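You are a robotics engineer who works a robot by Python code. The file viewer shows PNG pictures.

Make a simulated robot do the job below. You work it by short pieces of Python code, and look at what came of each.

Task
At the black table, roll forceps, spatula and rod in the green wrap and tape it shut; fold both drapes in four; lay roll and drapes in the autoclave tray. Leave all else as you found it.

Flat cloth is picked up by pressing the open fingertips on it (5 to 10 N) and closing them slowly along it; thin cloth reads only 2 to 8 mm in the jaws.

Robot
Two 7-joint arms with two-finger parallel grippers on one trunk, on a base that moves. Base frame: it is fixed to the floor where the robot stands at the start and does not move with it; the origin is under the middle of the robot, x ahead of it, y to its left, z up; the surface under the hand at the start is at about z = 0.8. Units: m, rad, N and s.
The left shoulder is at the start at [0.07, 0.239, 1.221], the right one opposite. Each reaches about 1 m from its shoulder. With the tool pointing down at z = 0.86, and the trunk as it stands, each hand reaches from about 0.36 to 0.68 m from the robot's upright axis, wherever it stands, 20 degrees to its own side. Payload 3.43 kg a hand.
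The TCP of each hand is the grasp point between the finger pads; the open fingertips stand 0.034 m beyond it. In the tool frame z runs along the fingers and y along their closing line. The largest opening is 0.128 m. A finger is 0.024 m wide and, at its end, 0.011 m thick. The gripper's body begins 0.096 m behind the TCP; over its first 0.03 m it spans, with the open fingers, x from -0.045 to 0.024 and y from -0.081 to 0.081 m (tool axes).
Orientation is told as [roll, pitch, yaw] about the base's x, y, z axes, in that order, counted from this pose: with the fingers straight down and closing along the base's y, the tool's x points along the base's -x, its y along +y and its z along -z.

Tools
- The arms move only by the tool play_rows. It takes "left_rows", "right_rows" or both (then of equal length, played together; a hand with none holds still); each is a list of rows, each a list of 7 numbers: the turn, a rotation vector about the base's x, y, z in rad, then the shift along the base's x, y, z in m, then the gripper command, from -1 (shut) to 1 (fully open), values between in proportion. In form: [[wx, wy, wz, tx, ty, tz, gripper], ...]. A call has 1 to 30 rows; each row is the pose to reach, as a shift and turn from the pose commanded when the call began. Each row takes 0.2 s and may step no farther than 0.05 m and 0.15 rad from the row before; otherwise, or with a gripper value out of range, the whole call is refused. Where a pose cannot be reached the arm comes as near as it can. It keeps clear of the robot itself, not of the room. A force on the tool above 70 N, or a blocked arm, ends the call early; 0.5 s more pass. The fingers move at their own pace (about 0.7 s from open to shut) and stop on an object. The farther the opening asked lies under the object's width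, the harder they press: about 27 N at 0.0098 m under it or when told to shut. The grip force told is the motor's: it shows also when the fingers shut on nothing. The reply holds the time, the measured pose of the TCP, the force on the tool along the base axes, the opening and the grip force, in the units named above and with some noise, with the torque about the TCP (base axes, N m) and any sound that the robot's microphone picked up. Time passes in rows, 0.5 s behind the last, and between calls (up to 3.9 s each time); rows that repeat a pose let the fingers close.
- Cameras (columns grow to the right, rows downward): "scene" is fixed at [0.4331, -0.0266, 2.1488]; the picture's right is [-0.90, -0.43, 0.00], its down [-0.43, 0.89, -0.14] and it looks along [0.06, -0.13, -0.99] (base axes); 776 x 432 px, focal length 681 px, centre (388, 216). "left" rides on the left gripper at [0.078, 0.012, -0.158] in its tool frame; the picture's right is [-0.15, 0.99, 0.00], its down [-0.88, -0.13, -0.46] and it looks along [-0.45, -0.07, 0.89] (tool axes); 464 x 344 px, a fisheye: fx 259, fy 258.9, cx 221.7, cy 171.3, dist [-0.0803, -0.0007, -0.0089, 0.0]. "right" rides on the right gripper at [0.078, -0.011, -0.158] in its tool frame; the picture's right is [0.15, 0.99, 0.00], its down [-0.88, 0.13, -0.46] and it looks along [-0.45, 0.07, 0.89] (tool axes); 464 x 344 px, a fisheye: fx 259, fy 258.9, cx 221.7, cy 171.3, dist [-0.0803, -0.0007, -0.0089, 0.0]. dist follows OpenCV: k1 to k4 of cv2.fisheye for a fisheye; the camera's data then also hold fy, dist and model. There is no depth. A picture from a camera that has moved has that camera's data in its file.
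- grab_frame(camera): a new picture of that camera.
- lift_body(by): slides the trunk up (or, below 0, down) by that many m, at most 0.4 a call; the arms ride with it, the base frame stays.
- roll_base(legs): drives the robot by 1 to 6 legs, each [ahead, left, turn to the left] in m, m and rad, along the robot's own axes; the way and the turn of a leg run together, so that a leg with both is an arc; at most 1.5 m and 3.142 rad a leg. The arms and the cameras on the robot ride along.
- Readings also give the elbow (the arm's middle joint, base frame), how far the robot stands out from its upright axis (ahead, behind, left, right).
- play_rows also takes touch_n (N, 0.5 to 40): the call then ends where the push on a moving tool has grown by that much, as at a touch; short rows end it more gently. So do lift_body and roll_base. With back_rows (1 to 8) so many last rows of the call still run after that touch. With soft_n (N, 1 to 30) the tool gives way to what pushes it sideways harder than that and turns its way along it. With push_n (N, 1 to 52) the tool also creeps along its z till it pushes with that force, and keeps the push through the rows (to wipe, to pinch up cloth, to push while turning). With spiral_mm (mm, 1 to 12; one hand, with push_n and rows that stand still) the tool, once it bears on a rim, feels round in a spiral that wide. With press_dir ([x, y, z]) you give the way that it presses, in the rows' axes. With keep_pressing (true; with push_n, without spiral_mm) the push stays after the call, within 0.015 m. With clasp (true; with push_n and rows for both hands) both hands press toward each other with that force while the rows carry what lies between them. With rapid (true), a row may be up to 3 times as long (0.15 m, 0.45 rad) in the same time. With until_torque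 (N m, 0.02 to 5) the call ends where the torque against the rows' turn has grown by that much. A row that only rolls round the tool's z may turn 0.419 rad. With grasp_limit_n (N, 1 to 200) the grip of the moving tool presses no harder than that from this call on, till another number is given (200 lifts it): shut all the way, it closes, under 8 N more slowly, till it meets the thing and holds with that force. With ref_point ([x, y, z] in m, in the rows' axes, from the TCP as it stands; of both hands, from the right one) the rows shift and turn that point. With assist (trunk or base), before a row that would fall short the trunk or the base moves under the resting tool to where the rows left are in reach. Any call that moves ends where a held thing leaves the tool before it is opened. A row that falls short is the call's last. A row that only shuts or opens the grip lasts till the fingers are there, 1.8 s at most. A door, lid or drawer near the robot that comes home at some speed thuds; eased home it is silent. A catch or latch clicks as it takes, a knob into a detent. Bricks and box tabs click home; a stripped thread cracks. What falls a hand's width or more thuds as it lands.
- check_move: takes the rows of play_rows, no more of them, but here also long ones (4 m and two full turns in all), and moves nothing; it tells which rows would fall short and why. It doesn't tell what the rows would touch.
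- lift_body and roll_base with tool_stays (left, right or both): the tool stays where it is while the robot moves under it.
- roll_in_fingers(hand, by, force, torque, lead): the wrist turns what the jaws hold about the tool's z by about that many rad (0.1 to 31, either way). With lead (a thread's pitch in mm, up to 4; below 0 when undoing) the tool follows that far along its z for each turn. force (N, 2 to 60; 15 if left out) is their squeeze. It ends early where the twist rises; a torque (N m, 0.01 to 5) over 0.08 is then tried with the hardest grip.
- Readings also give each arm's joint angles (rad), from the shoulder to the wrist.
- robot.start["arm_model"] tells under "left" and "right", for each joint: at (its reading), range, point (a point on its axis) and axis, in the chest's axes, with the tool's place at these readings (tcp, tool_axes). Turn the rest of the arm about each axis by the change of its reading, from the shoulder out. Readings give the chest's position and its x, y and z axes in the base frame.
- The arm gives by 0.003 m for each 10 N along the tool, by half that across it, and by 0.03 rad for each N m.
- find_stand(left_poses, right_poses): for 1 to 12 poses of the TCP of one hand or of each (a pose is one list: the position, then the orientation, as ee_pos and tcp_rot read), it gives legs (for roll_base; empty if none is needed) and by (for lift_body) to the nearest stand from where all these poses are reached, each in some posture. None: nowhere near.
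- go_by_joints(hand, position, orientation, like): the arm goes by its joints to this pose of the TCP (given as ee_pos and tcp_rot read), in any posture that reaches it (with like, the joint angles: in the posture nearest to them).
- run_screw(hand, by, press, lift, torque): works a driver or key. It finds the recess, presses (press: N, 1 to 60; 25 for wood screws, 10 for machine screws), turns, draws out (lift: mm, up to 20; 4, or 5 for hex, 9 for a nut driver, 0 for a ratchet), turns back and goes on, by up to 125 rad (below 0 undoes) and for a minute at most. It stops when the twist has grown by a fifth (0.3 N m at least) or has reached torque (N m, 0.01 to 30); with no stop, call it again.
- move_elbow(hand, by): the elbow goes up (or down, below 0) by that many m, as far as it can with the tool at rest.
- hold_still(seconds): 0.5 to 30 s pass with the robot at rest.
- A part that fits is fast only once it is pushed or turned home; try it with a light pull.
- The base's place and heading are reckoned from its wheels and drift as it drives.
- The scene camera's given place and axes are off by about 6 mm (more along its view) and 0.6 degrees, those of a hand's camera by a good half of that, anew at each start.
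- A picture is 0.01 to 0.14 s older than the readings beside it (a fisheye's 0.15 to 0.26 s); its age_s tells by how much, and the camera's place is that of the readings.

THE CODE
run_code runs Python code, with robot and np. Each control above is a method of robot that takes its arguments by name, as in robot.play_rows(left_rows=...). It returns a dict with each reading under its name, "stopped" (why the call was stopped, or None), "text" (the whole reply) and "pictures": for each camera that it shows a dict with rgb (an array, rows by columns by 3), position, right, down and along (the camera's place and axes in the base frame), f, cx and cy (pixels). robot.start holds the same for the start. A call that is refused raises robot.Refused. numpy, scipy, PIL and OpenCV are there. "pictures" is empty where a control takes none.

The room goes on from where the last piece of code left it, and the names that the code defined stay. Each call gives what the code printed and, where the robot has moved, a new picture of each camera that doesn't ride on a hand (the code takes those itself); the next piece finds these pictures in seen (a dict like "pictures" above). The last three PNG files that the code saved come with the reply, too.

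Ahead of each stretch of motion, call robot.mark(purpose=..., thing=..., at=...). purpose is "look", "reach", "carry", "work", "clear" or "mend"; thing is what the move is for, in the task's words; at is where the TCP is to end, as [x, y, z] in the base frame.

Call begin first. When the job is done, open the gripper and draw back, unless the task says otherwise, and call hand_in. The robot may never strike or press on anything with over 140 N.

Request:
begin()

```text
The code runs in /workdir/runs/start0.
clock: 0.0
left_ee_pos: [0.5825, -0.005, 1.0984]
left_tcp_rot: [0.002, 0.002, 0.0]
left_contact_force: [0.0, 0.0, 0.0]
left_wrist_torque: [0.0, 0.0, 0.0]
left_opening: 0.1281
left_gripper_force: 0.0
left_joint angles: [1.758, 0.264, -1.52, 1.635, -1.386, 1.656, -1.758]
left_elbow: [0.484, 0.32, 1.302]
right_ee_pos: [0.4316, -0.4206, 1.0716]
right_tcp_rot: [0.002, 0.002, 0.0]
right_contact_force: [0.0, 0.0, 0.0]
right_wrist_torque: [0.0, 0.0, 0.0]
right_opening: 0.1281
right_gripper_force: 0.0
right_joint angles: [-0.319, 2.087, 0.258, 2.213, -1.223, 1.206, -2.414]
right_elbow: [0.169, -0.608, 1.419]
trunk travel left (down, up): [-0.702, 0.238]
robot x, y, heading: [0.0027, -0.0045, -0.002]
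stands out: [0.63, 0.3, 0.38, 0.7]
chest position: [0.0045, -0.0019, 1.221]
chest axes: [[1.0, 0.0, -0.0036], [0.0, 1.0, 0.0016], [0.0036, -0.0016, 1.0]]
at 0 s; pictures: scene
```

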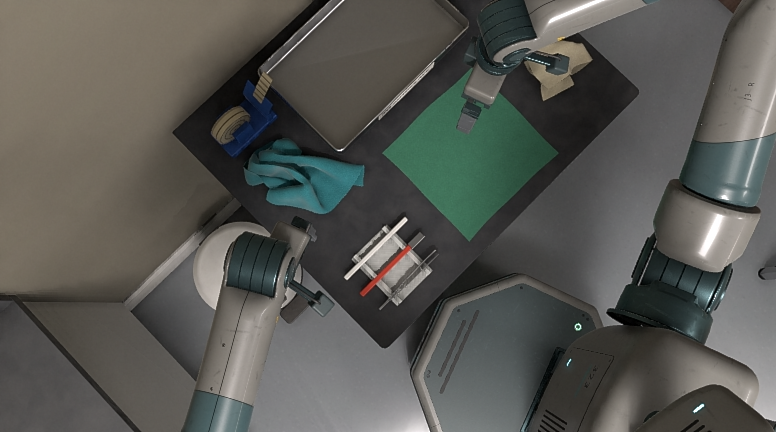

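```python
import json, cv2
from PIL import Image
print(robot.start.keys())
for k,v in robot.start.items():
    if k not in('pictures','text'): print(k, v)
P=robot.start['pictures']
for k,v in P.items():
    print(k,{a:b for a,b in v.items() if a!='rgb'})
fr={}
for c in ['scene','left','right']:
    r=robot.grab_frame(camera=c)
    fr[c]=r['pictures'][c]
    print(c,{a:b for a,b in fr[c].items() if a!='rgb'})
def save(img,name,s=2):
    Image.fromarray(cv2.resize(np.asarray(img),None,fx=s,fy=s,interpolation=cv2.INTER_CUBIC)).save(name)
save(fr['scene']['rgb'],'scene.png',2.5)
save(fr['left']['rgb'],'left.png',2)
save(fr['right']['rgb'],'right.png',2)
```

```text
dict_keys(['stopped', 'text', 'clock', 'left_ee_pos', 'left_tcp_rot', 'left_contact_force', 'left_wrist_torque', 'left_opening', 'left_gripper_force', 'left_joint angles', 'left_elbow', 'right_ee_pos', 'right_tcp_rot', 'right_contact_force', 'right_wrist_torque', 'right_opening', 'right_gripper_force', 'right_joint angles', 'right_elbow', 'trunk travel left (down, up)', 'robot x, y, heading', 'stands out', 'chest position', 'chest axes', 'pictures', 'arm_model'])
stopped None
clock 0.0
left_ee_pos [0.5825, -0.005, 1.0984]
left_tcp_rot [0.002, 0.002, 0.0]
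left_contact_force [0.0, 0.0, 0.0]
left_wrist_torque [0.0, 0.0, 0.0]
left_opening 0.1281
left_gripper_force 0.0
left_joint angles [1.758, 0.264, -1.52, 1.635, -1.386, 1.656, -1.758]
left_elbow [0.484, 0.32, 1.302]
right_ee_pos [0.4316, -0.4206, 1.0716]
right_tcp_rot [0.002, 0.002, 0.0]
right_contact_force [0.0, 0.0, 0.0]
right_wrist_torque [0.0, 0.0, 0.0]
right_opening 0.1281
right_gripper_force 0.0
right_joint angles [-0.319, 2.087, 0.258, 2.213, -1.223, 1.206, -2.414]
right_elbow [0.169, -0.608, 1.419]
trunk travel left (down, up) [-0.702, 0.238]
robot x, y, heading [0.0027, -0.0045, -0.002]
stands out [0.63, 0.3, 0.38, 0.7]
chest position [0.0045, -0.0019, 1.221]
chest axes [[1.0, 0.0, -0.0036], [0.0, 1.0, 0.0016], [0.0036, -0.0016, 1.0]]
arm_model {'left': {'at': [1.75807, 0.26424, -1.51966, 1.6359, -1.38544, 1.65702, -1.7579], 'range': [[-1.15192, 2.96706], [-0.40143, 2.56563], [-2.56563, 2.56563], [0.03491, 2.51327], [-2.86234, 2.86234], [-2.00713, 2.00713], [-3.00197, 3.00197]], 'point': [[0.0655, 0.1652, 0.0003], [0.0655, 0.2414, 0.0002], [0.1873, 0.275, 0.0237], [0.4796, 0.3219, 0.0818], [0.5308, 0.223, 0.0976], [0.573, -0.0011, 0.118], [0.5733, -0.0012, 0.063]], 'axis': [[0.0, -1.0, 0.0016], [-0.1898, 0.0016, 0.9818], [-0.9477, -0.2615, -0.1828], [0.2026, -0.0508, -0.9779], [-0.1842, 0.9789, -0.089], [0.9826, 0.1854, 0.0055], [-0.006, 0.0018, 1.0]], 'slides': [False, False, False, False, False, False, False], 'tcp': [0.5744, -0.0015, -0.118], 'tool_axes': [[-1.0, 0.0006, -0.006], [0.0006, 1.0, -0.0018], [0.006, -0.0018, -1.0]]}, 'right': {'at': [-0.31992, 2.08689, 0.25901, 2.21273, -1.22382, 1.20672, -2.41327], 'range': [[-1.15192, 2.96706], [-0.40143, 2.56563], [-2.56563, 2.56563], [0.03491, 2.51327], [-2.86234, 2.86234], [-2.00713, 2.00713], [-3.00197, 3.00197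]], 'point': [[0.0655, -0.1614, 0.0009], [0.0655, -0.2375, 0.001], [0.0853, -0.3492, 0.0614], [0.1635, -0.6057, 0.1996], [0.2622, -0.559, 0.1721], [0.4223, -0.4168, 0.0913], [0.4226, -0.4169, 0.0363]], 'axis': [[0.0, -1.0, 0.0016], [-0.9504, 0.0005, 0.3111], [0.1535, -0.869, 0.4703], [0.0181, 0.4784, 0.878], [0.6995, 0.6214, -0.353], [-0.6657, 0.7462, -0.0055], [0.006, -0.0019, -1.0]], 'slides': [False, False, False, False, False, False, False], 'tcp': [0.4237, -0.4172, -0.1447], 'tool_axes': [[-1.0, -0.0001, -0.006], [-0.0001, 1.0, -0.0019], [0.006, -0.0019, -1.0]]}}
scene {'position': array([ 0.4331, -0.0266,  2.1488]), 'right': array([-0.9024, -0.431 ,  0.    ]), 'down': array([-0.4268,  0.8936, -0.139 ]), 'along': array([ 0.0599, -0.1255, -0.9903]), 'f': 681.4, 'cx': 388.0, 'cy': 216.0, 'age_s': 0.058}
right {'position': array([ 0.3541, -0.4327,  1.2296]), 'right': array([-0.147 ,  0.9891,  0.0021]), 'down': array([0.8813, 0.13  , 0.4543]), 'along': array([ 0.4491,  0.0687, -0.8908]), 'f': 259.0, 'cx': 221.7, 'cy': 171.3, 'fy': 258.9, 'dist': array([-0.0803, -0.0007, -0.0089,  0.    ]), 'model': 'fisheye', 'age_s': 0.23}
left {'position': array([0.5043, 0.0064, 1.2573]), 'right': array([0.1465, 0.9892, 0.0017]), 'down': array([ 0.8814, -0.1314,  0.4538]), 'along': array([ 0.4491, -0.065 , -0.8911]), 'f': 259.0, 'cx': 221.7, 'cy': 171.3, 'fy': 258.9, 'dist': array([-0.0803, -0.0007, -0.0089,  0.    ]), 'model': 'fisheye', 'age_s': 0.215}
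scene {'position': array([ 0.4331, -0.0266,  2.1488]), 'right': array([-0.9024, -0.431 ,  0.    ]), 'down': array([-0.4268,  0.8936, -0.139 ]), 'along': array([ 0.0599, -0.1255, -0.9903]), 'f': 681.4, 'cx': 388.0, 'cy': 216.0, 'age_s': 0.058}
left {'position': array([0.5043, 0.0064, 1.2573]), 'right': array([0.1465, 0.9892, 0.0017]), 'down': array([ 0.8814, -0.1314,  0.4538]), 'along': array([ 0.4491, -0.065 , -0.8911]), 'f': 259.0, 'cx': 221.7, 'cy': 171.3, 'fy': 258.9, 'dist': array([-0.0803, -0.0007, -0.0089,  0.    ]), 'model': 'fisheye', 'age_s': 0.215}
right {'position': array([ 0.3541, -0.4327,  1.2296]), 'right': array([-0.147 ,  0.9891,  0.0021]), 'down': array([0.8813, 0.13  , 0.4543]), 'along': array([ 0.4491,  0.0687, -0.8908]), 'f': 259.0, 'cx': 221.7, 'cy': 171.3, 'fy': 258.9, 'dist': array([-0.0803, -0.0007, -0.0089,  0.    ]), 'model': 'fisheye', 'age_s': 0.23}
at 0 s; pictures: scene.png, left.png, right.png
```

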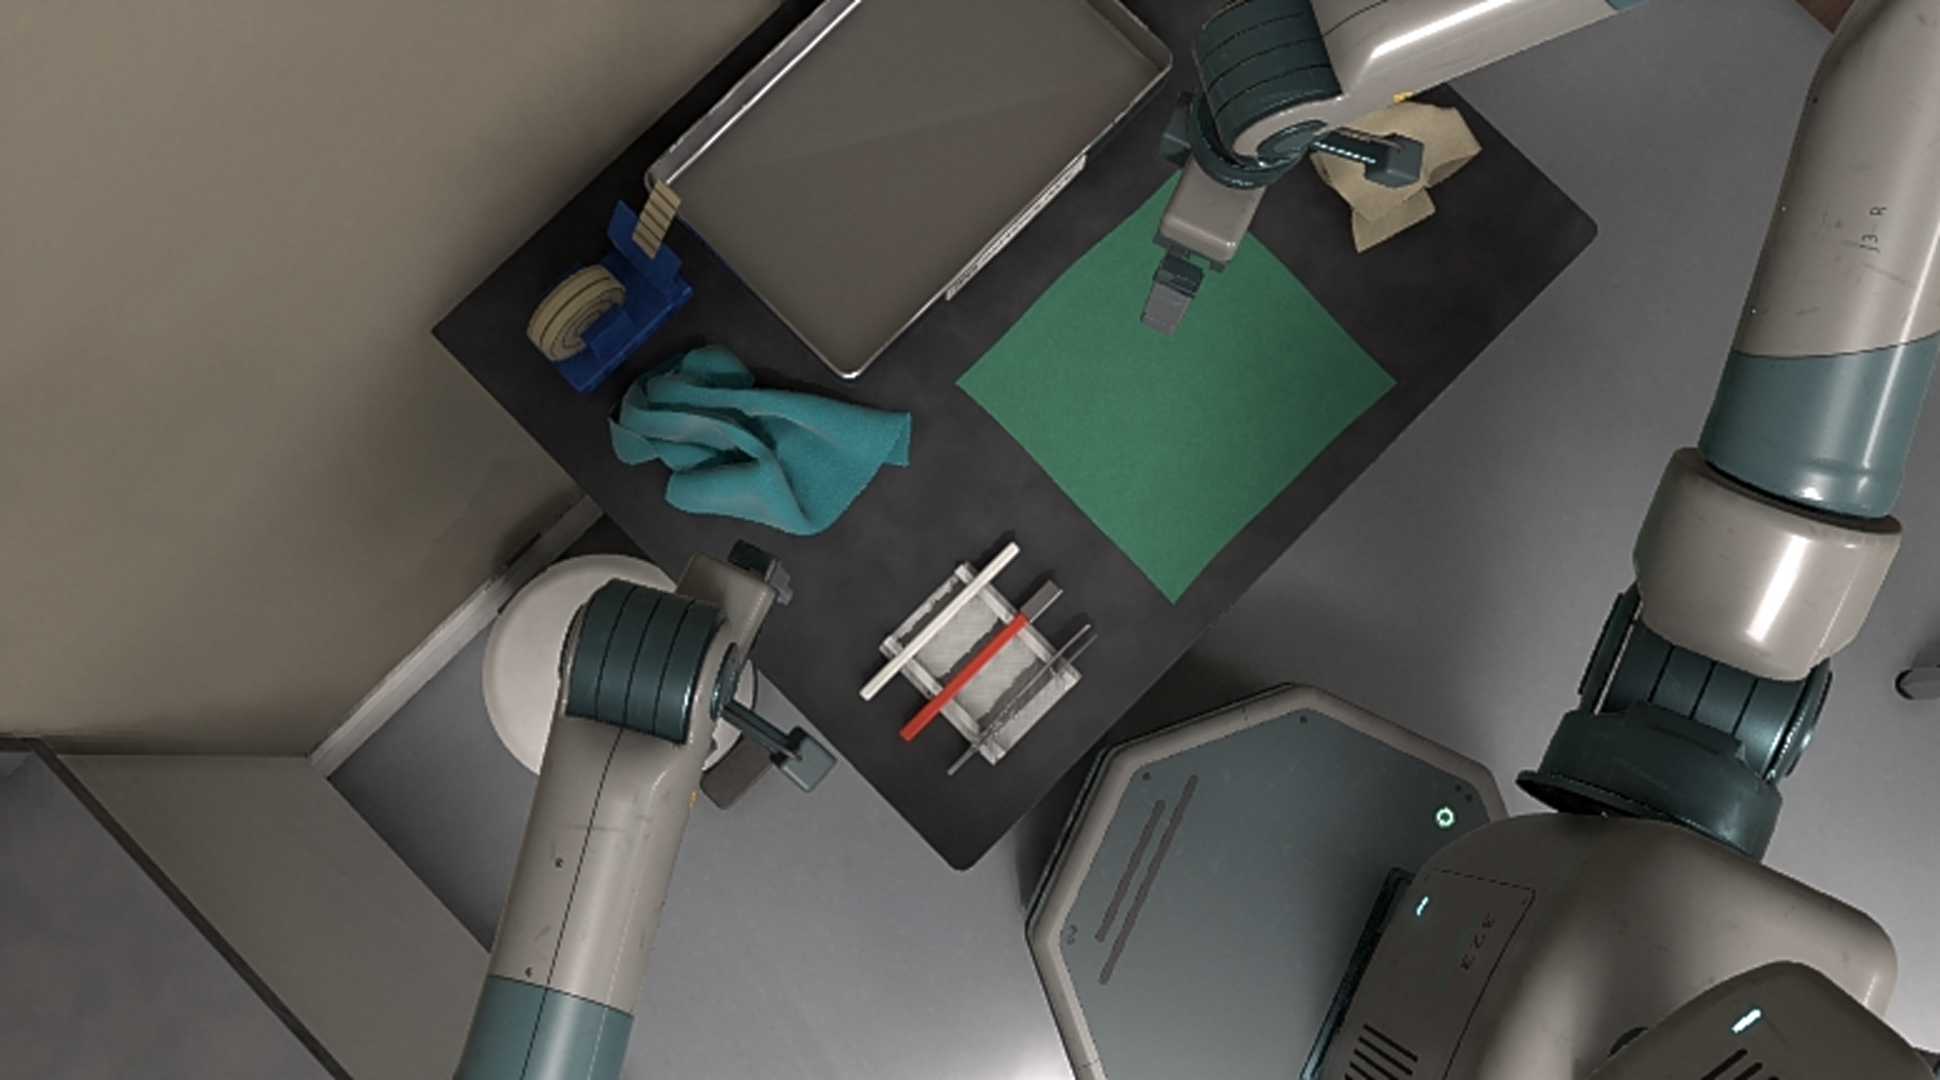

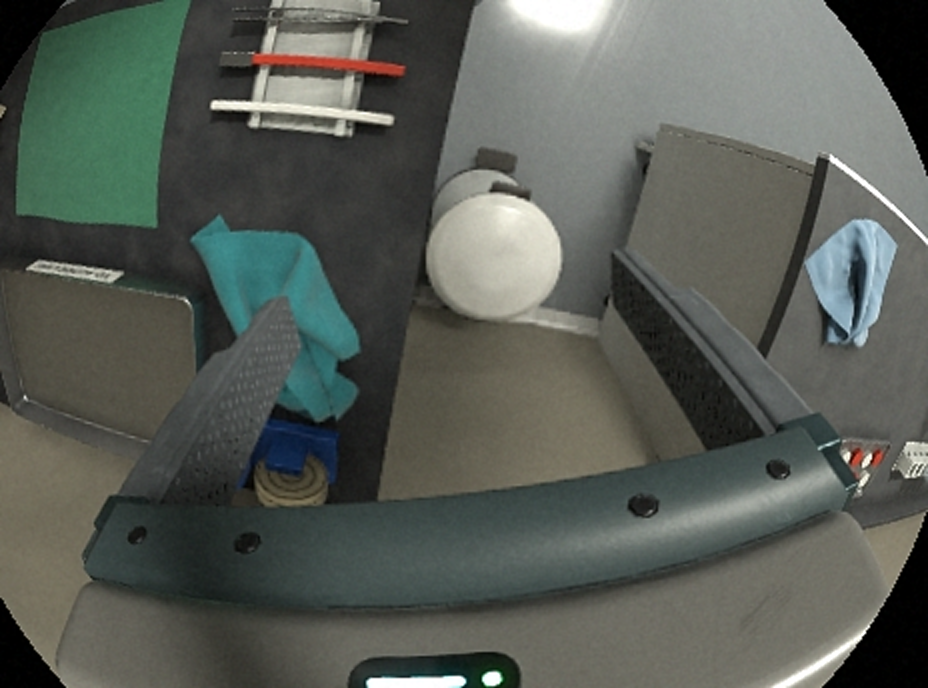

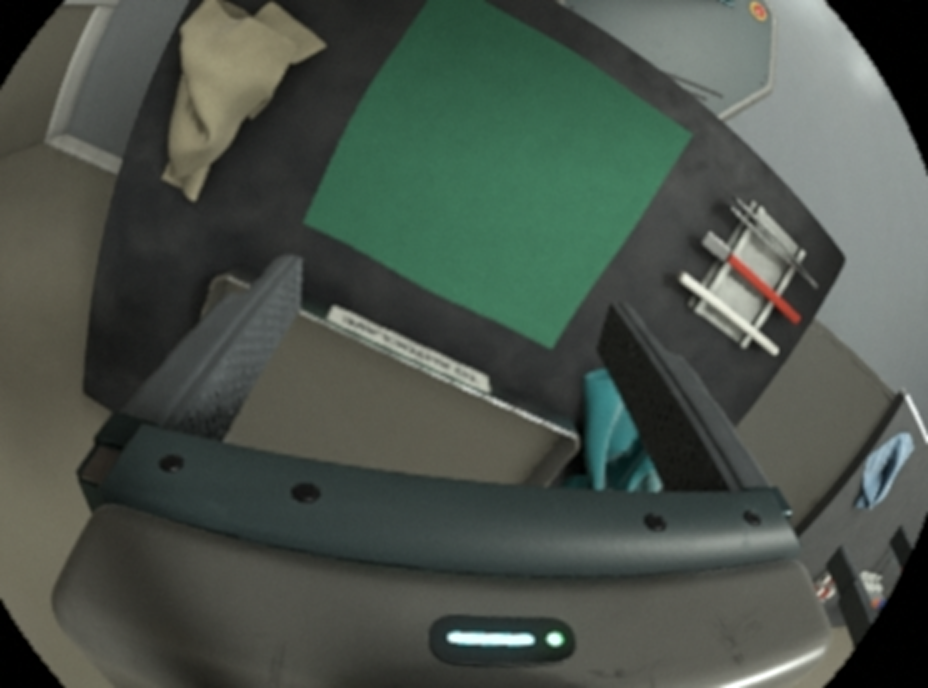

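```python
def project(cam,P):
    P=np.asarray(P,float); d=P-np.asarray(cam['position'])
    R=np.array([cam['right'],cam['down'],cam['along']])
    c=d@R.T
    if cam.get('model')=='fisheye':
        r=np.hypot(c[...,0],c[...,1]); th=np.arctan2(r,c[...,2]); k=cam['dist']
        td=th*(1+k[0]*th**2+k[1]*th**4+k[2]*th**6+k[3]*th**8)
        s=np.where(r>1e-9,td/np.maximum(r,1e-9),0)
        u=cam['f']*c[...,0]*s+cam['cx']; v=cam['fy']*c[...,1]*s+cam['cy']
        bad=th>1.25
        u=np.where(bad,-1e4,u); v=np.where(bad,-1e4,v)
    else:
        u=cam['f']*c[...,0]/c[...,2]+cam['cx']; v=cam['f']*c[...,1]/c[...,2]+cam['cy']
    return np.stack([u,v],-1)
def ray(cam,u,v):
    R=np.array([cam['right'],cam['down'],cam['along']])
    if cam.get('model')=='fisheye':
        x=(u-cam['cx'])/cam['f']; y=(v-cam['cy'])/cam['fy']; td=np.hypot(x,y); th=td; k=cam['dist']
        for _ in range(30):
            th=td/(1+k[0]*th**2+k[1]*th**4+k[2]*th**6+k[3]*th**8)
        s=np.sin(th)/td if td>1e-9 else 1
        c=np.array([x*s,y*s,np.cos(th)])
    else:
        c=np.array([(u-cam['cx'])/cam['f'],(v-cam['cy'])/cam['f'],1.0])
    d=c@R
    return d/np.linalg.norm(d)
def hit(cam,u,v,z=0.8):
    d=ray(cam,u,v); p=np.asarray(cam['position'])
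    return p+d*(z-p[2])/d[2]
def tri(obs):
    A=np.zeros((3,3));b=np.zeros(3)
    for cam,u,v in obs:
        d=ray(cam,u,v);M=np.eye(3)-np.outer(d,d);A+=M;b+=M@np.asarray(cam['position'])
    p=np.linalg.solve(A,b)
    return p,[np.round(project(c,p)-[u,v],1) for c,u,v in obs]
S,L,R_=fr['scene'],fr['left'],fr['right']
for nm,(u,v) in dict(tFL=(432,330),tNL=(958,875),tNR=(1602,232),w1=(956,383),w2=(1175,603),w3=(1397,382)).items():
    print(nm,hit(S,u/2.5,v/2.5).round(4))
print(tri([(S,956/2.5,383/2.5),(L,157/2,227/2),(R_,553/2,348/2)]))
print(tri([(S,1175/2.5,603/2.5),(R_,693/2,135/2)]))
print(tri([(S,958/2.5,875/2.5),(R_,846/2,258/2)]))
print(tri([(L,17/2,215/2),(R_,304/2,221/2)]))
```

```text
tFL [ 0.984  -0.1646  0.8   ]
tNL [0.4097 0.044  0.8   ]
tNR [ 0.1568 -0.6512  0.8   ]
w1 [ 0.5803 -0.3085  0.8   ]
w2 [ 0.3457 -0.2221  0.8   ]
w3 [ 0.2582 -0.4632  0.8   ]
(array([ 0.56616058, -0.30092801,  0.80247291]), [array([4.7, 5.9]), array([0.1, 3.9]), array([-3.2,  2.5])])
(array([ 0.3387538 , -0.21898333,  0.82179921]), [array([3.9, 1.8]), array([-1. ,  4.3])])
(array([0.39930286, 0.04449921, 0.80920446]), [array([4.7, 2.8]), array([-1.4,  4. ])])
(array([ 0.47037603, -0.5367349 ,  0.80500675]), [array([ 0.1, -0.5]), array([-0.3,  0.6])])
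at 0 s; pictures: none, as the robot has not moved
```

```python
TH=np.radians(-20.0)
EX=np.array([np.cos(TH),np.sin(TH),0]); EY=np.array([-np.sin(TH),np.cos(TH),0]); EZ=np.array([0,0,1.])
def T2B(p):
    p=np.asarray(p,float); return p[...,0:1]*EX+p[...,1:2]*EY+p[...,2:3]*EZ
def B2T(p):
    p=np.asarray(p,float); return np.stack([p@EX,p@EY,p[...,2]],-1)
def ortho(cam,xr=(0.3,1.05),yr=(-0.65,0.25),z=0.8,res=0.00075,grid=0.05,name=None,pts=None):
    xs=np.arange(xr[1],xr[0],-res); ys=np.arange(yr[1],yr[0],-res)
    X,Y=np.meshgrid(xs,ys,indexing='ij')
    Pt=np.stack([X,Y,np.full_like(X,z)],-1)
    uv=project(cam,T2B(Pt)).astype(np.float32)
    im=cv2.remap(np.ascontiguousarray(cam['rgb']),uv[...,0],uv[...,1],cv2.INTER_CUBIC)
    if grid:
        ov=im.copy()
        for x in np.arange(np.ceil(xr[0]/grid)*grid,xr[1],grid):
            r=int(round((xr[1]-x)/res)); cv2.line(ov,(0,r),(im.shape[1],r),(255,255,0),1)
        for y in np.arange(np.ceil(yr[0]/grid)*grid,yr[1],grid):
            c=int(round((yr[1]-y)/res)); cv2.line(ov,(c,0),(c,im.shape[0]),(255,255,0),1)
        im=cv2.addWeighted(ov,0.22,im,0.78,0)
        for x in np.arange(np.ceil(xr[0]/grid)*grid,xr[1],grid):
            r=int(round((xr[1]-x)/res)); cv2.putText(im,'%.2f'%x,(2,r-2),0,0.45,(255,255,0),1,cv2.LINE_AA)
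        for y in np.arange(np.ceil(yr[0]/grid)*grid,yr[1],grid):
            c=int(round((yr[1]-y)/res)); cv2.putText(im,'%.2f'%y,(c+2,12),0,0.45,(255,255,0),1,cv2.LINE_AA)
    if pts is not None:
        for p in pts:
            cv2.drawMarker(im,(int(round((yr[1]-p[1])/res)),int(round((xr[1]-p[0])/res))),(255,0,255),cv2.MARKER_CROSS,10,1)
    if name: Image.fromarray(im).save(name)
    return im
ortho(S,name='o_s.png');ortho(L,name='o_l.png');ortho(R_,name='o_r.png');
```

```text
at 0 s; pictures: o_s.png, o_l.png, o_r.png
```

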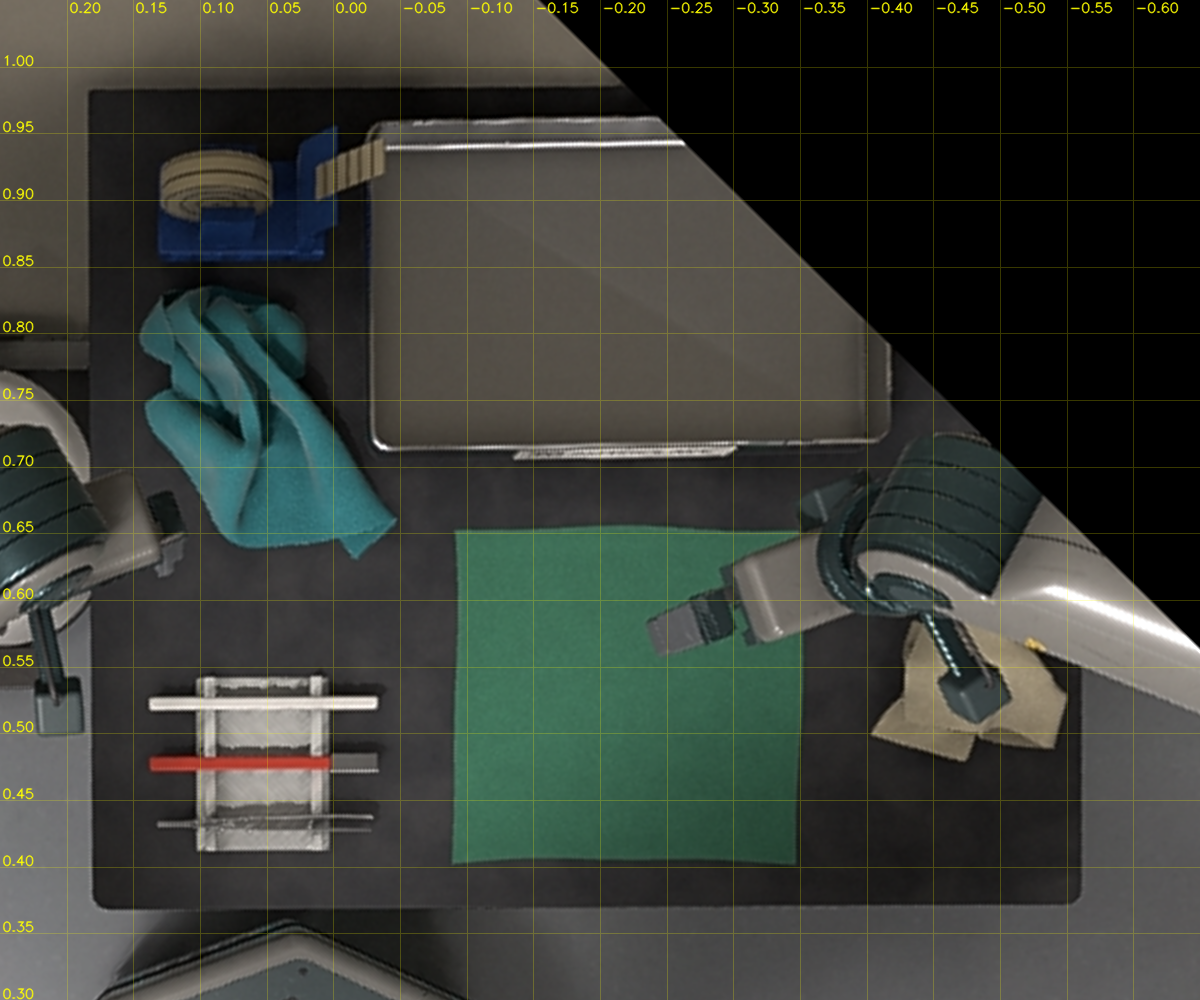

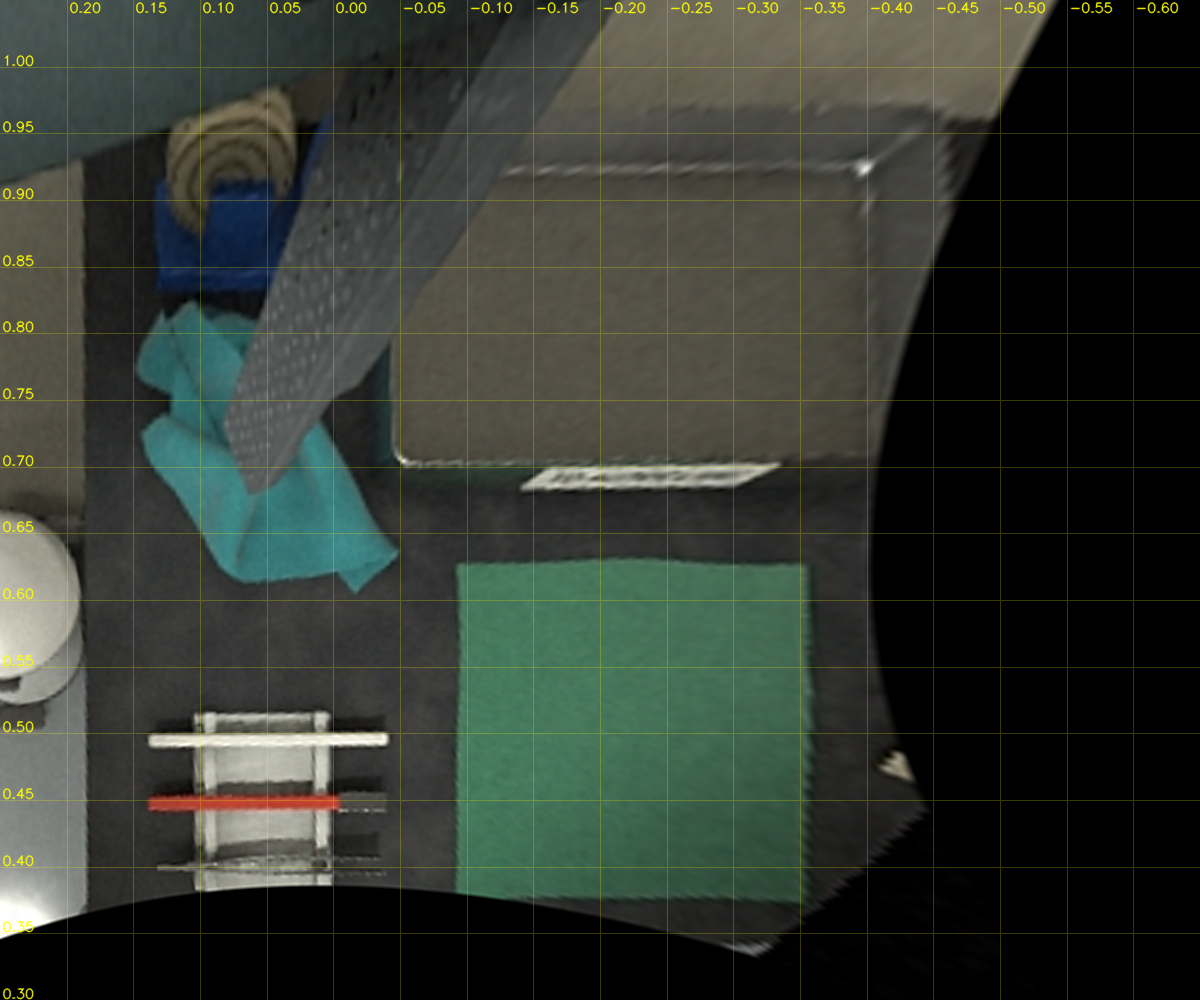

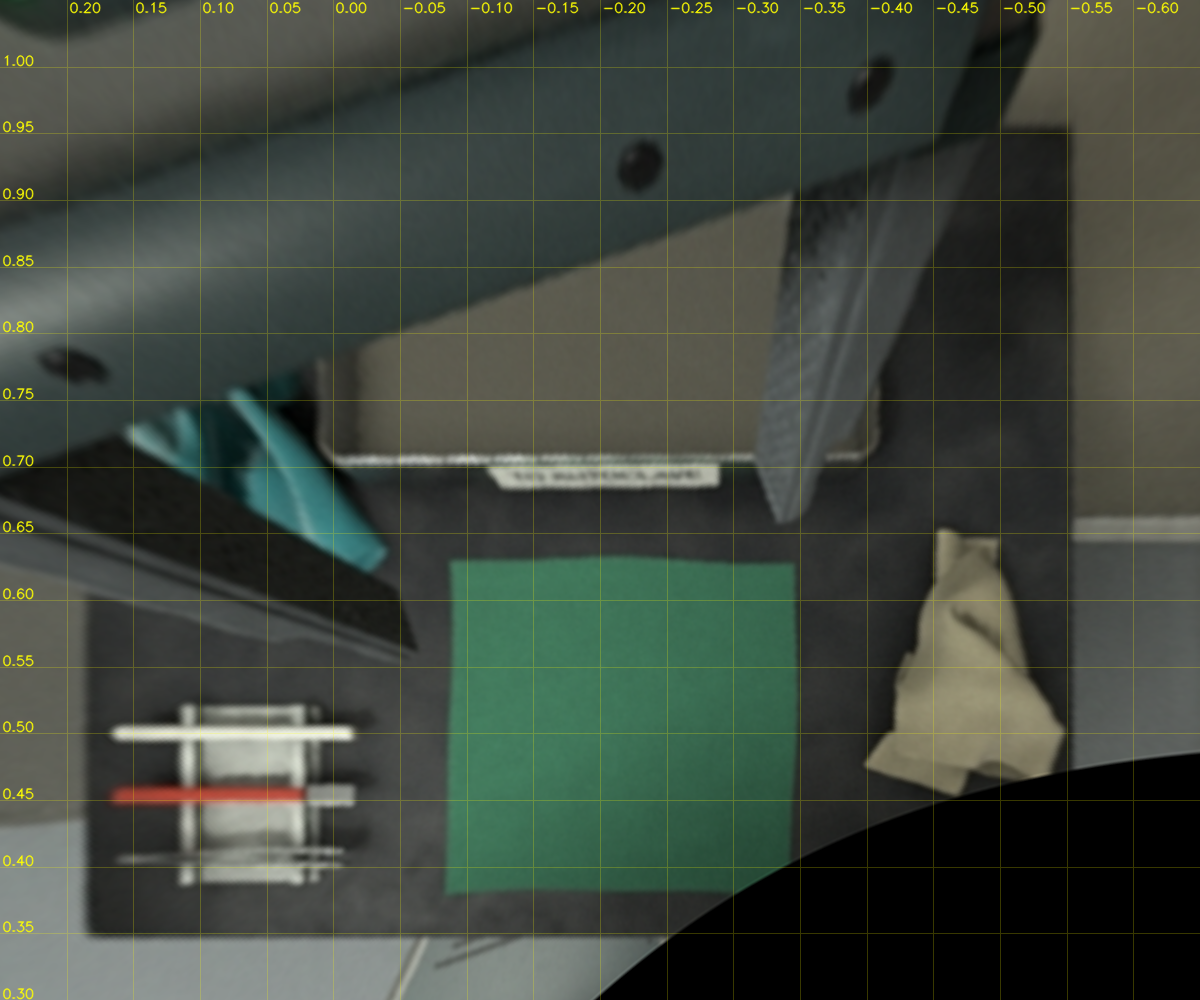

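```python
import time,datetime
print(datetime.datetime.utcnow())
for nm,cam,(u,v),z in [('corner floor R',R_,(62/2,135/2),0),('right wall base up',R_,(110/2,5/2),0),('back wall base',R_,(120/2,155/2),0),
   ('caster',S,(1897/2.5,683/2.5),0.05),('brown',S,(1830/2.5,30/2.5),0),('brown2',S,(1795/2.5,2/2.5),0),('left corner',S,(328/2.5,775/2.5),0),('basecorner',S,(1297/2.5,683/2.5),0.2),('basecorner2',S,(1103/2.5,745/2.5),0.2),('basecorner3',S,(1490/2.5,770/2.5),0.2)]:
    print(nm,B2T(hit(cam,u,v,z)).round(3))
def crop(cam,box,s,name,gain=1.0):
    im=np.asarray(cam['rgb'])[box[1]:box[3],box[0]:box[2]].astype(np.float32)
    im=np.clip(255*(im/255)**(1/gain),0,255).astype(np.uint8)
    Image.fromarray(cv2.resize(im,None,fx=s,fy=s,interpolation=cv2.INTER_LANCZOS4)).save(name)
# average several frames for less grain
def avg(c,n=6):
    fs=[robot.grab_frame(camera=c)['pictures'][c] for _ in range(n)]
    d=dict(fs[-1]); d['rgb']=np.mean([f['rgb'].astype(np.float32) for f in fs],0).round().astype(np.uint8); 
    print(c,'noise',np.std(fs[0]['rgb'].astype(float)-fs[-1]['rgb']))
    return d
S=avg('scene')
crop(S,(190,55,380,225),6,'c1.png',1.4)
crop(S,(330,200,450,320),8,'c2.png',1.3)
crop(L,(90,0,220,80),9,'c3.png',1.2)
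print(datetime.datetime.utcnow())
```

```text
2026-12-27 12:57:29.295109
corner floor R [ 0.958 -1.354  0.   ]
right wall base up [ 0.52  -1.371  0.   ]
back wall base [ 0.942 -1.066  0.   ]
caster [-0.299 -0.772  0.05 ]
brown [ 0.319 -1.384  0.   ]
brown2 [ 0.378 -1.38   0.   ]
left corner [0.982 0.692 0.   ]
basecorner [ 0.232 -0.22   0.2  ]
basecorner2 [ 0.338 -0.012  0.2  ]
basecorner3 [ 0.01  -0.305  0.2  ]
scene noise 1.0314509584960152
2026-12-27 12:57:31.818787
at 0 s; pictures: c1.png, c2.png, c3.png
```

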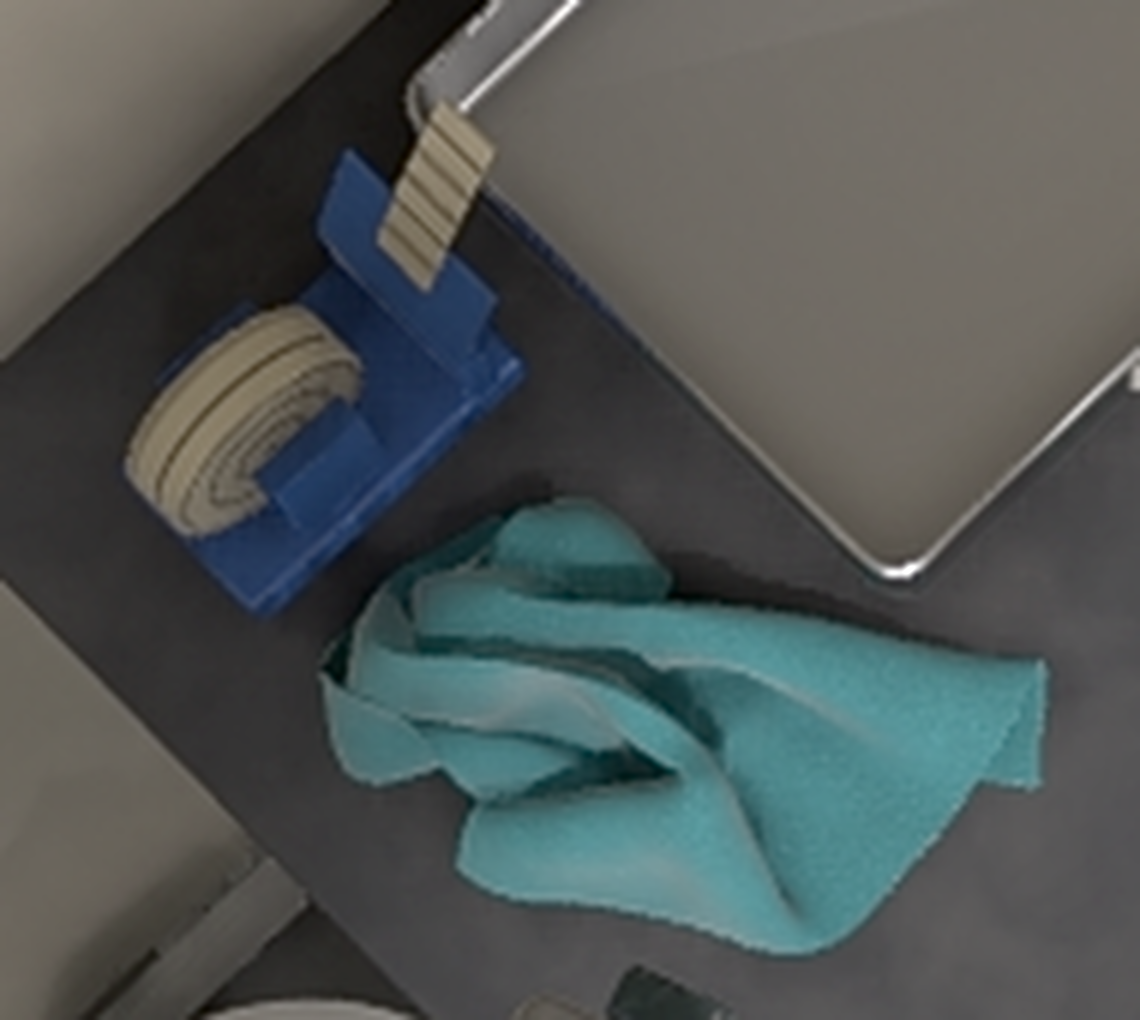

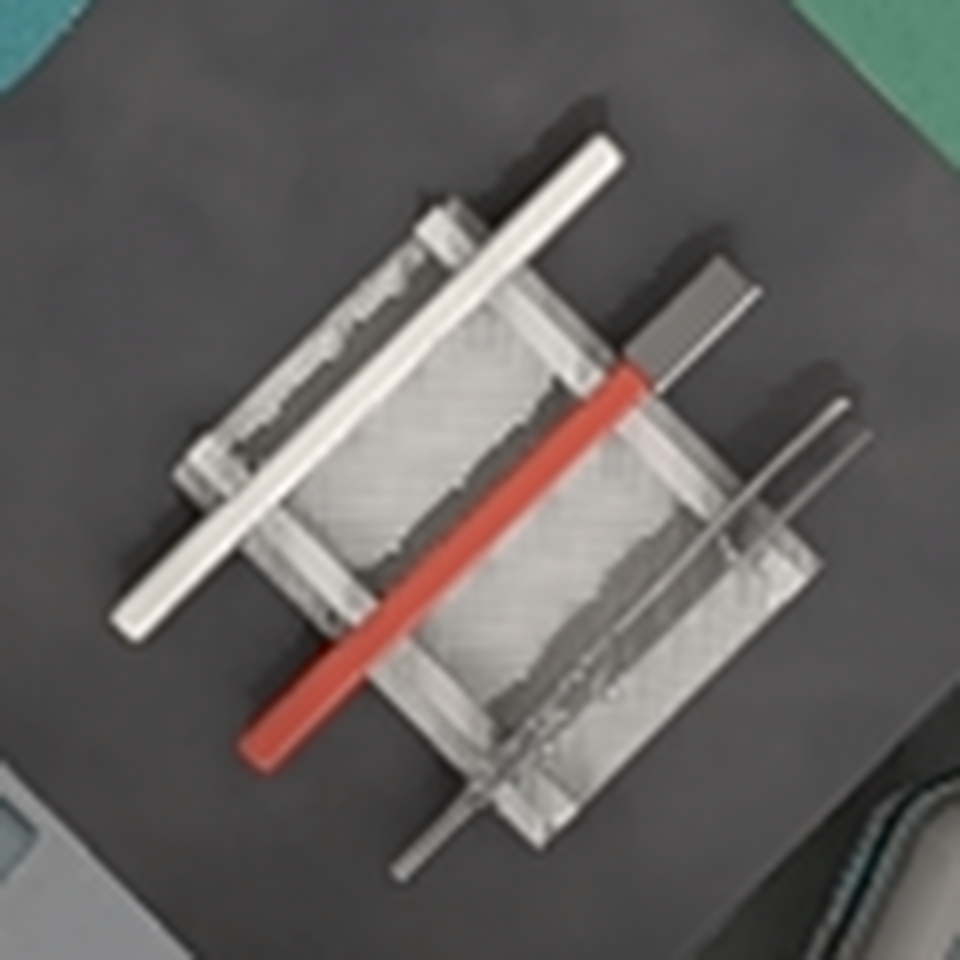

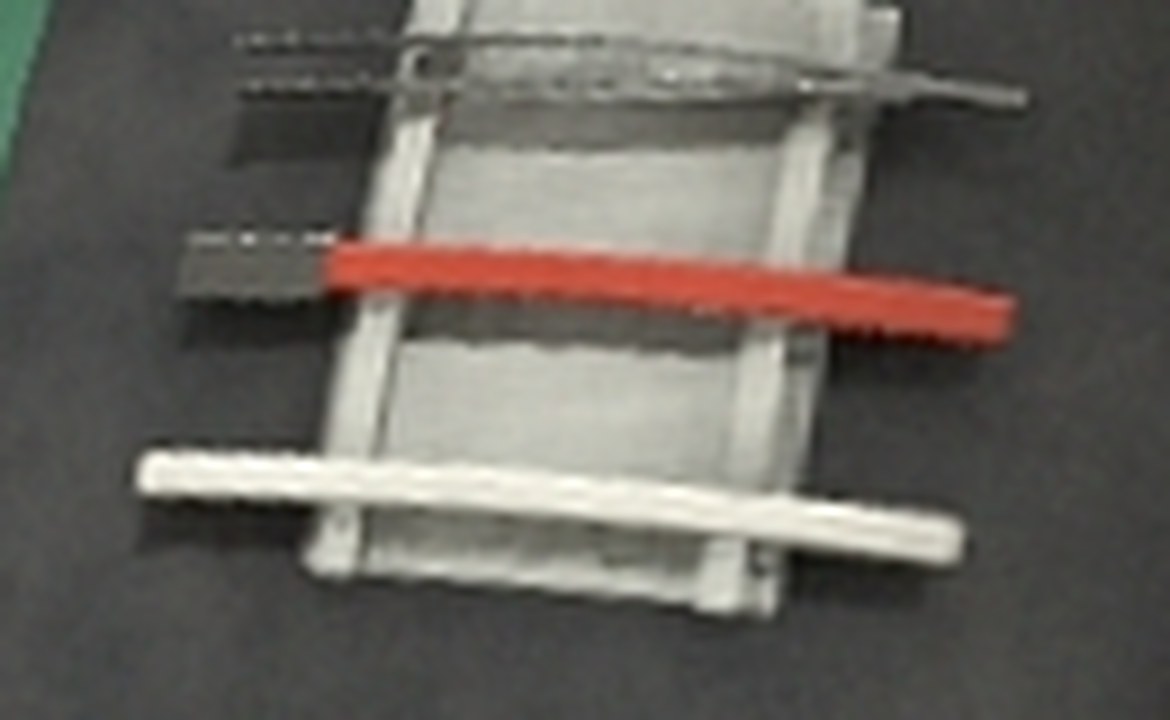

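```python
from scipy.spatial.transform import Rotation as Rot, Slerp
from scipy.optimize import least_squares
AM=robot.start['arm_model']
def rodr(a,t):
    a=np.asarray(a,float);a=a/np.linalg.norm(a);K=np.array([[0,-a[2],a[1]],[a[2],0,-a[0]],[-a[1],a[0],0]])
    return np.eye(3)+np.sin(t)*K+(1-np.cos(t))*K@K
def fk(h,q,allp=False):
    m=AM[h];Rm=np.eye(3);t=np.zeros(3);pts=[]
    for i in range(7):
        p=np.array(m['point'][i]);pts.append(Rm@p+t)
        Ri=rodr(m['axis'][i],q[i]-m['at'][i])
        t=Rm@(p-Ri@p)+t;Rm=Rm@Ri
    P=Rm@np.array(m['tcp'])+t;A=Rm@np.array(m['tool_axes']).T
    return (P,A,pts) if allp else (P,A)
R0=np.diag([-1.,1,-1])
RT=rodr([0,0,1],TH)
def ori(yaw,leanX=0,leanY=0):
    """table-frame tool axes (columns). yaw deg; leanX>0: hand's body leans away from the robot (+X); leanY>0: body leans to +Y"""
    return rodr([0,1,0],np.radians(leanX))@rodr([1,0,0],-np.radians(leanY))@rodr([0,0,1],np.radians(yaw))@R0
def ik(h,P,A,chest,seeds=8,q0=None):
    m=AM[h];lo,hi=np.array(m['range']).T;mid=(lo+hi)/2;best=[]
    rng=np.random.default_rng(0)
    for s in range(seeds):
        x0=np.clip(q0,lo+1e-3,hi-1e-3) if (q0 is not None and s==0) else lo+(hi-lo)*rng.uniform(.2,.8,7)
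        def f(q):
            p,a=fk(h,q)
            return np.r_[(p+chest-P)*100,Rot.from_matrix(a@A.T).as_rotvec()*20,0.1*((q-mid)/(hi-lo)*2)**4]
        r=least_squares(f,x0,bounds=(lo,hi),max_nfev=60)
        p,a,pts=fk(h,r.x,True)
        err=np.linalg.norm(p+chest-P)+0.1*np.linalg.norm(Rot.from_matrix(a@A.T).as_rotvec())
        best.append((err>0.003,-np.min(np.minimum(r.x-lo,hi-r.x)),err,r.x,pts[3]+chest))
    best.sort(key=lambda b:(b[0],b[1] if not b[0] else b[2]))
    return best[0]
t0=time.time()
for bx in (0.0,-0.06):
  ch=np.array([bx,-0.21,1.221]);print('base X',bx)
  for nm,h,P,o in [('rack','left',(0.405,0.055,0.85),(90,0,0)),('rack','left',(0.405,0.055,0.85),(270,0,0)),
    ('near','left',(0.39,-0.15,0.83),(270,0,0)),('near lean-55','left',(0.40,-0.15,0.83),(270,-55,0)),('mid lean+55','left',(0.5,-0.15,0.83),(270,55,0)),('far lean+55','left',(0.62,-0.15,0.83),(270,55,0)),('far lean20','left',(0.60,-0.15,0.83),(270,20,0)),
    ('tape','left',(0.875,-0.02,0.92),(270,-30,0)),('tray','left',(0.80,-0.12,0.85),(270,-20,0))]:
    b=ik(h,np.array(P),ori(*o),ch,4);print(' ',nm,o,'err %.3f margin %.2f'%(b[2],-b[1]),b[3].round(2),b[4].round(2))
print(time.time()-t0)
```

```text
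base X 0.0
  rack (90, 0, 0) err 0.000 margin 0.17 [ 0.82  0.96 -1.12  2.35  1.16 -1.72  2.83] [0.27 0.36 1.05]
  rack (270, 0, 0) err 0.000 margin 0.12 [ 0.99  0.99 -1.33  2.35 -1.96  1.61  2.88] [0.29 0.37 1.09]
  near (270, 0, 0) err 0.015 margin 0.00 [ 0.7   0.39 -1.09  2.23 -2.2   2.01  3.  ] [0.34 0.17 0.92]
  near lean-55 (270, -55, 0) err 0.000 margin 0.10 [-0.22  0.11 -0.81  2.41 -0.71 -1.41 -0.97] [-0.01  0.05  0.8 ]
  mid lean+55 (270, 55, 0) err 0.000 margin 0.28 [ 1.39  0.13 -2.06  1.02 -0.74  1.73  2.32] [0.48 0.06 1.13]
  far lean+55 (270, 55, 0) err 0.032 margin 0.00 [ 1.33 -0.27  2.57  0.2  -2.42 -2.01 -1.38] [ 0.46 -0.07  1.1 ]
  far lean20 (270, 20, 0) err 0.000 margin 0.49 [ 1.46  0.24 -1.89  1.24 -1.26  1.42  2.51] [0.49 0.1  1.17]
  tape (270, -30, 0) err 0.000 margin 0.76 [ 1.53  0.36 -1.81  1.03  1.29 -0.95 -0.75] [0.48 0.15 1.2 ]
  tray (270, -20, 0) err 0.000 margin 0.65 [ 1.45  0.25 -1.81  1.1   1.29 -1.07 -0.59] [0.49 0.11 1.17]
base X -0.06
  rack (90, 0, 0) err 0.000 margin 0.22 [ 1.11  0.94 -1.4   2.17  1.24 -1.55  2.78] [0.26 0.36 1.1 ]
  rack (270, 0, 0) err 0.000 margin 0.22 [ 1.12  0.94 -1.41  2.17 -1.9   1.55  2.78] [0.26 0.36 1.1 ]
  near (270, 0, 0) err 0.000 margin 0.00 [ 0.83  0.38 -1.15  2.07 -2.15  1.95  3.  ] [0.32 0.16 0.96]
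  near lean-55 (270, -55, 0) err 0.000 margin 0.19 [ 0.02  0.19 -0.86  2.33 -0.57 -1.52 -0.84] [0.04 0.09 0.8 ]
  mid lean+55 (270, 55, 0) err 0.000 margin 0.05 [ 1.32 -0.04 -2.06  0.53 -0.78  1.96  2.11] [ 0.42 -0.01  1.1 ]
  far lean+55 (270, 55, 0) err 0.072 margin 0.06 [ 1.31 -0.13 -1.78  0.17 -1.16  1.95  1.93] [ 0.41 -0.06  1.11]
  far lean20 (270, 20, 0) err 0.000 margin 0.49 [ 1.43  0.12 -1.84  0.89 -1.26  1.52  2.3 ] [0.43 0.05 1.15]
  tape (270, -30, 0) err 0.000 margin 0.44 [ 1.28  0.06 -0.68  0.47  0.54 -1.14 -1.32] [0.42 0.04 1.12]
  tray (270, -20, 0) err 0.000 margin 0.49 [ 1.37  0.09 -1.59  0.67 -1.88  1.11  2.23] [0.43 0.04 1.13]
3.6353042125701904
at 0 s; pictures: none, as the robot has not moved
```

```python
st=dict(robot.start)
def upd(r,show=True):
    global st
    for k,v in r.items():
        if k not in('pictures','text'): st[k]=v
    if show: brief(r)
    return r
def toolR(h,s=None):
    s=s or st
    rp=s[h+'_tcp_rot']
    return Rot.from_euler('xyz',rp).as_matrix()@R0
def brief(r=None):
    if r is not None and r.get('stopped'): print('STOPPED:',r['stopped'])
    for h in('left','right'):
        A=RT.T@toolR(h)
        print(h[0].upper(),'T',B2T(st[h+'_ee_pos']).round(4),'z',A[:,2].round(2),'x',A[:,0].round(2),'F',B2T(np.array(st[h+'_contact_force'])).round(1),'op',st[h+'_opening'],'g',st[h+'_gripper_force'],'q',np.round(st[h+'_joint angles'],2),'elb',B2T(st[h+'_elbow']).round(2))
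    print('t',st['clock'],'chest',B2T(st['chest position']).round(3))
x,y,hd=st['robot x, y, heading']
tgt=T2B([-0.05,-0.21,0])[:2]; w=TH-hd
d=rodr([0,0,1],-hd)[:2,:2]@(tgt-[x,y])
v=rodr([0,0,1],-w/2)[:2,:2]@d/(np.sin(w/2)/(w/2))
print(d,v,w)
robot.mark(purpose='reach',thing='black table with wrap and instruments',at=T2B([0.53,-0.21,1.1]).tolist())
t0=time.time()
r=robot.roll_base(legs=[[float(v[0]),float(v[1]),float(w)]])
print(r['text']);upd(r);print(time.time()-t0)
print(B2T(np.r_[st['robot x, y, heading'][:2],0]))
```

```text
[-0.12115715 -0.17597711] [-0.08940072 -0.19523187] -0.3470658503988659
clock: 2.5
left_ee_pos: [0.4277, -0.3705, 1.0978]
left_tcp_rot: [0.002, 0.004, -0.34]
left_contact_force: [-0.3, -0.3, 0.2]
left_wrist_torque: [0.04, -0.06, 0.01]
left_opening: 0.1281
left_gripper_force: 0.0
left_joint angles: [1.758, 0.264, -1.52, 1.635, -1.386, 1.658, -1.758]
left_elbow: [0.443, -0.032, 1.301]
right_ee_pos: [0.1468, -0.7121, 1.0716]
right_tcp_rot: [0.002, 0.004, -0.34]
right_contact_force: [0.0, 0.2, -0.1]
right_wrist_torque: [-0.03, 0.01, 0.0]
right_opening: 0.1281
right_gripper_force: 0.0
right_joint angles: [-0.321, 2.087, 0.26, 2.211, -1.222, 1.208, -2.416]
right_elbow: [-0.164, -0.801, 1.419]
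trunk travel left (down, up): [-0.702, 0.238]
robot x, y, heading: [-0.1194, -0.172, -0.341]
stands out: [0.63, 0.3, 0.38, 0.7]
chest position: [-0.1159, -0.1745, 1.221]
chest axes: [[0.9425, -0.3341, -0.0039], [0.3341, 0.9425, 0.001], [0.0033, -0.0023, 1.0]]
L T [ 0.5286 -0.2019  1.0978] z [-0.  0. -1.] x [-1.   -0.01  0.  ] F [-0.2 -0.4  0.2] op 0.1281 g 0.0 q [ 1.76  0.26 -1.52  1.64 -1.39  1.66 -1.76] elb [0.43 0.12 1.3 ]
R T [ 0.3815 -0.6189  1.0716] z [-0.  0. -1.] x [-1.   -0.01  0.  ] F [-0.1  0.2 -0.1] op 0.1281 g 0.0 q [-0.32  2.09  0.26  2.21 -1.22  1.21 -2.42] elb [ 0.12 -0.81  1.42]
t 2.5 chest [-0.049 -0.204  1.221]
0.693260669708252
[-0.05337183 -0.20246434  0.        ]
at 2 s; pictures: scene
```

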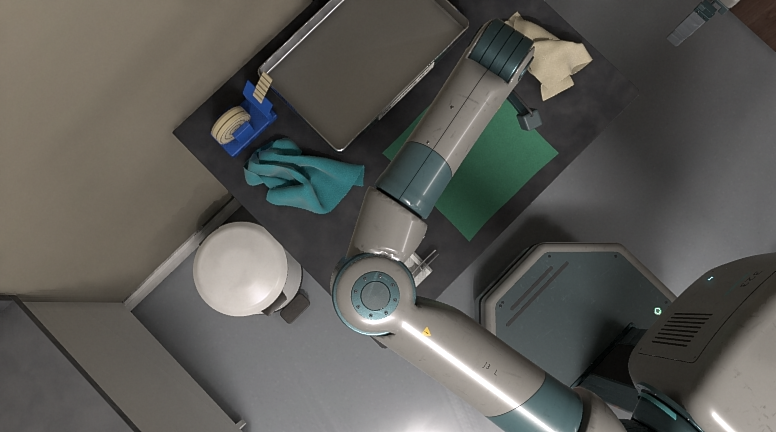

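```python
S0,L0,R0c=S,L,R_
S1=avg('scene');L1=avg('left');R1=avg('right')
save(L1['rgb'],'l.png',2.5);save(R1['rgb'],'r.png',2.5)
ortho(L1,name='o_l.png');
```

```text
scene noise 1.026745048536042
left noise 2.4731834552500533
right noise 1.1267514212878547
at 2 s; pictures: l.png, r.png, o_l.png
```

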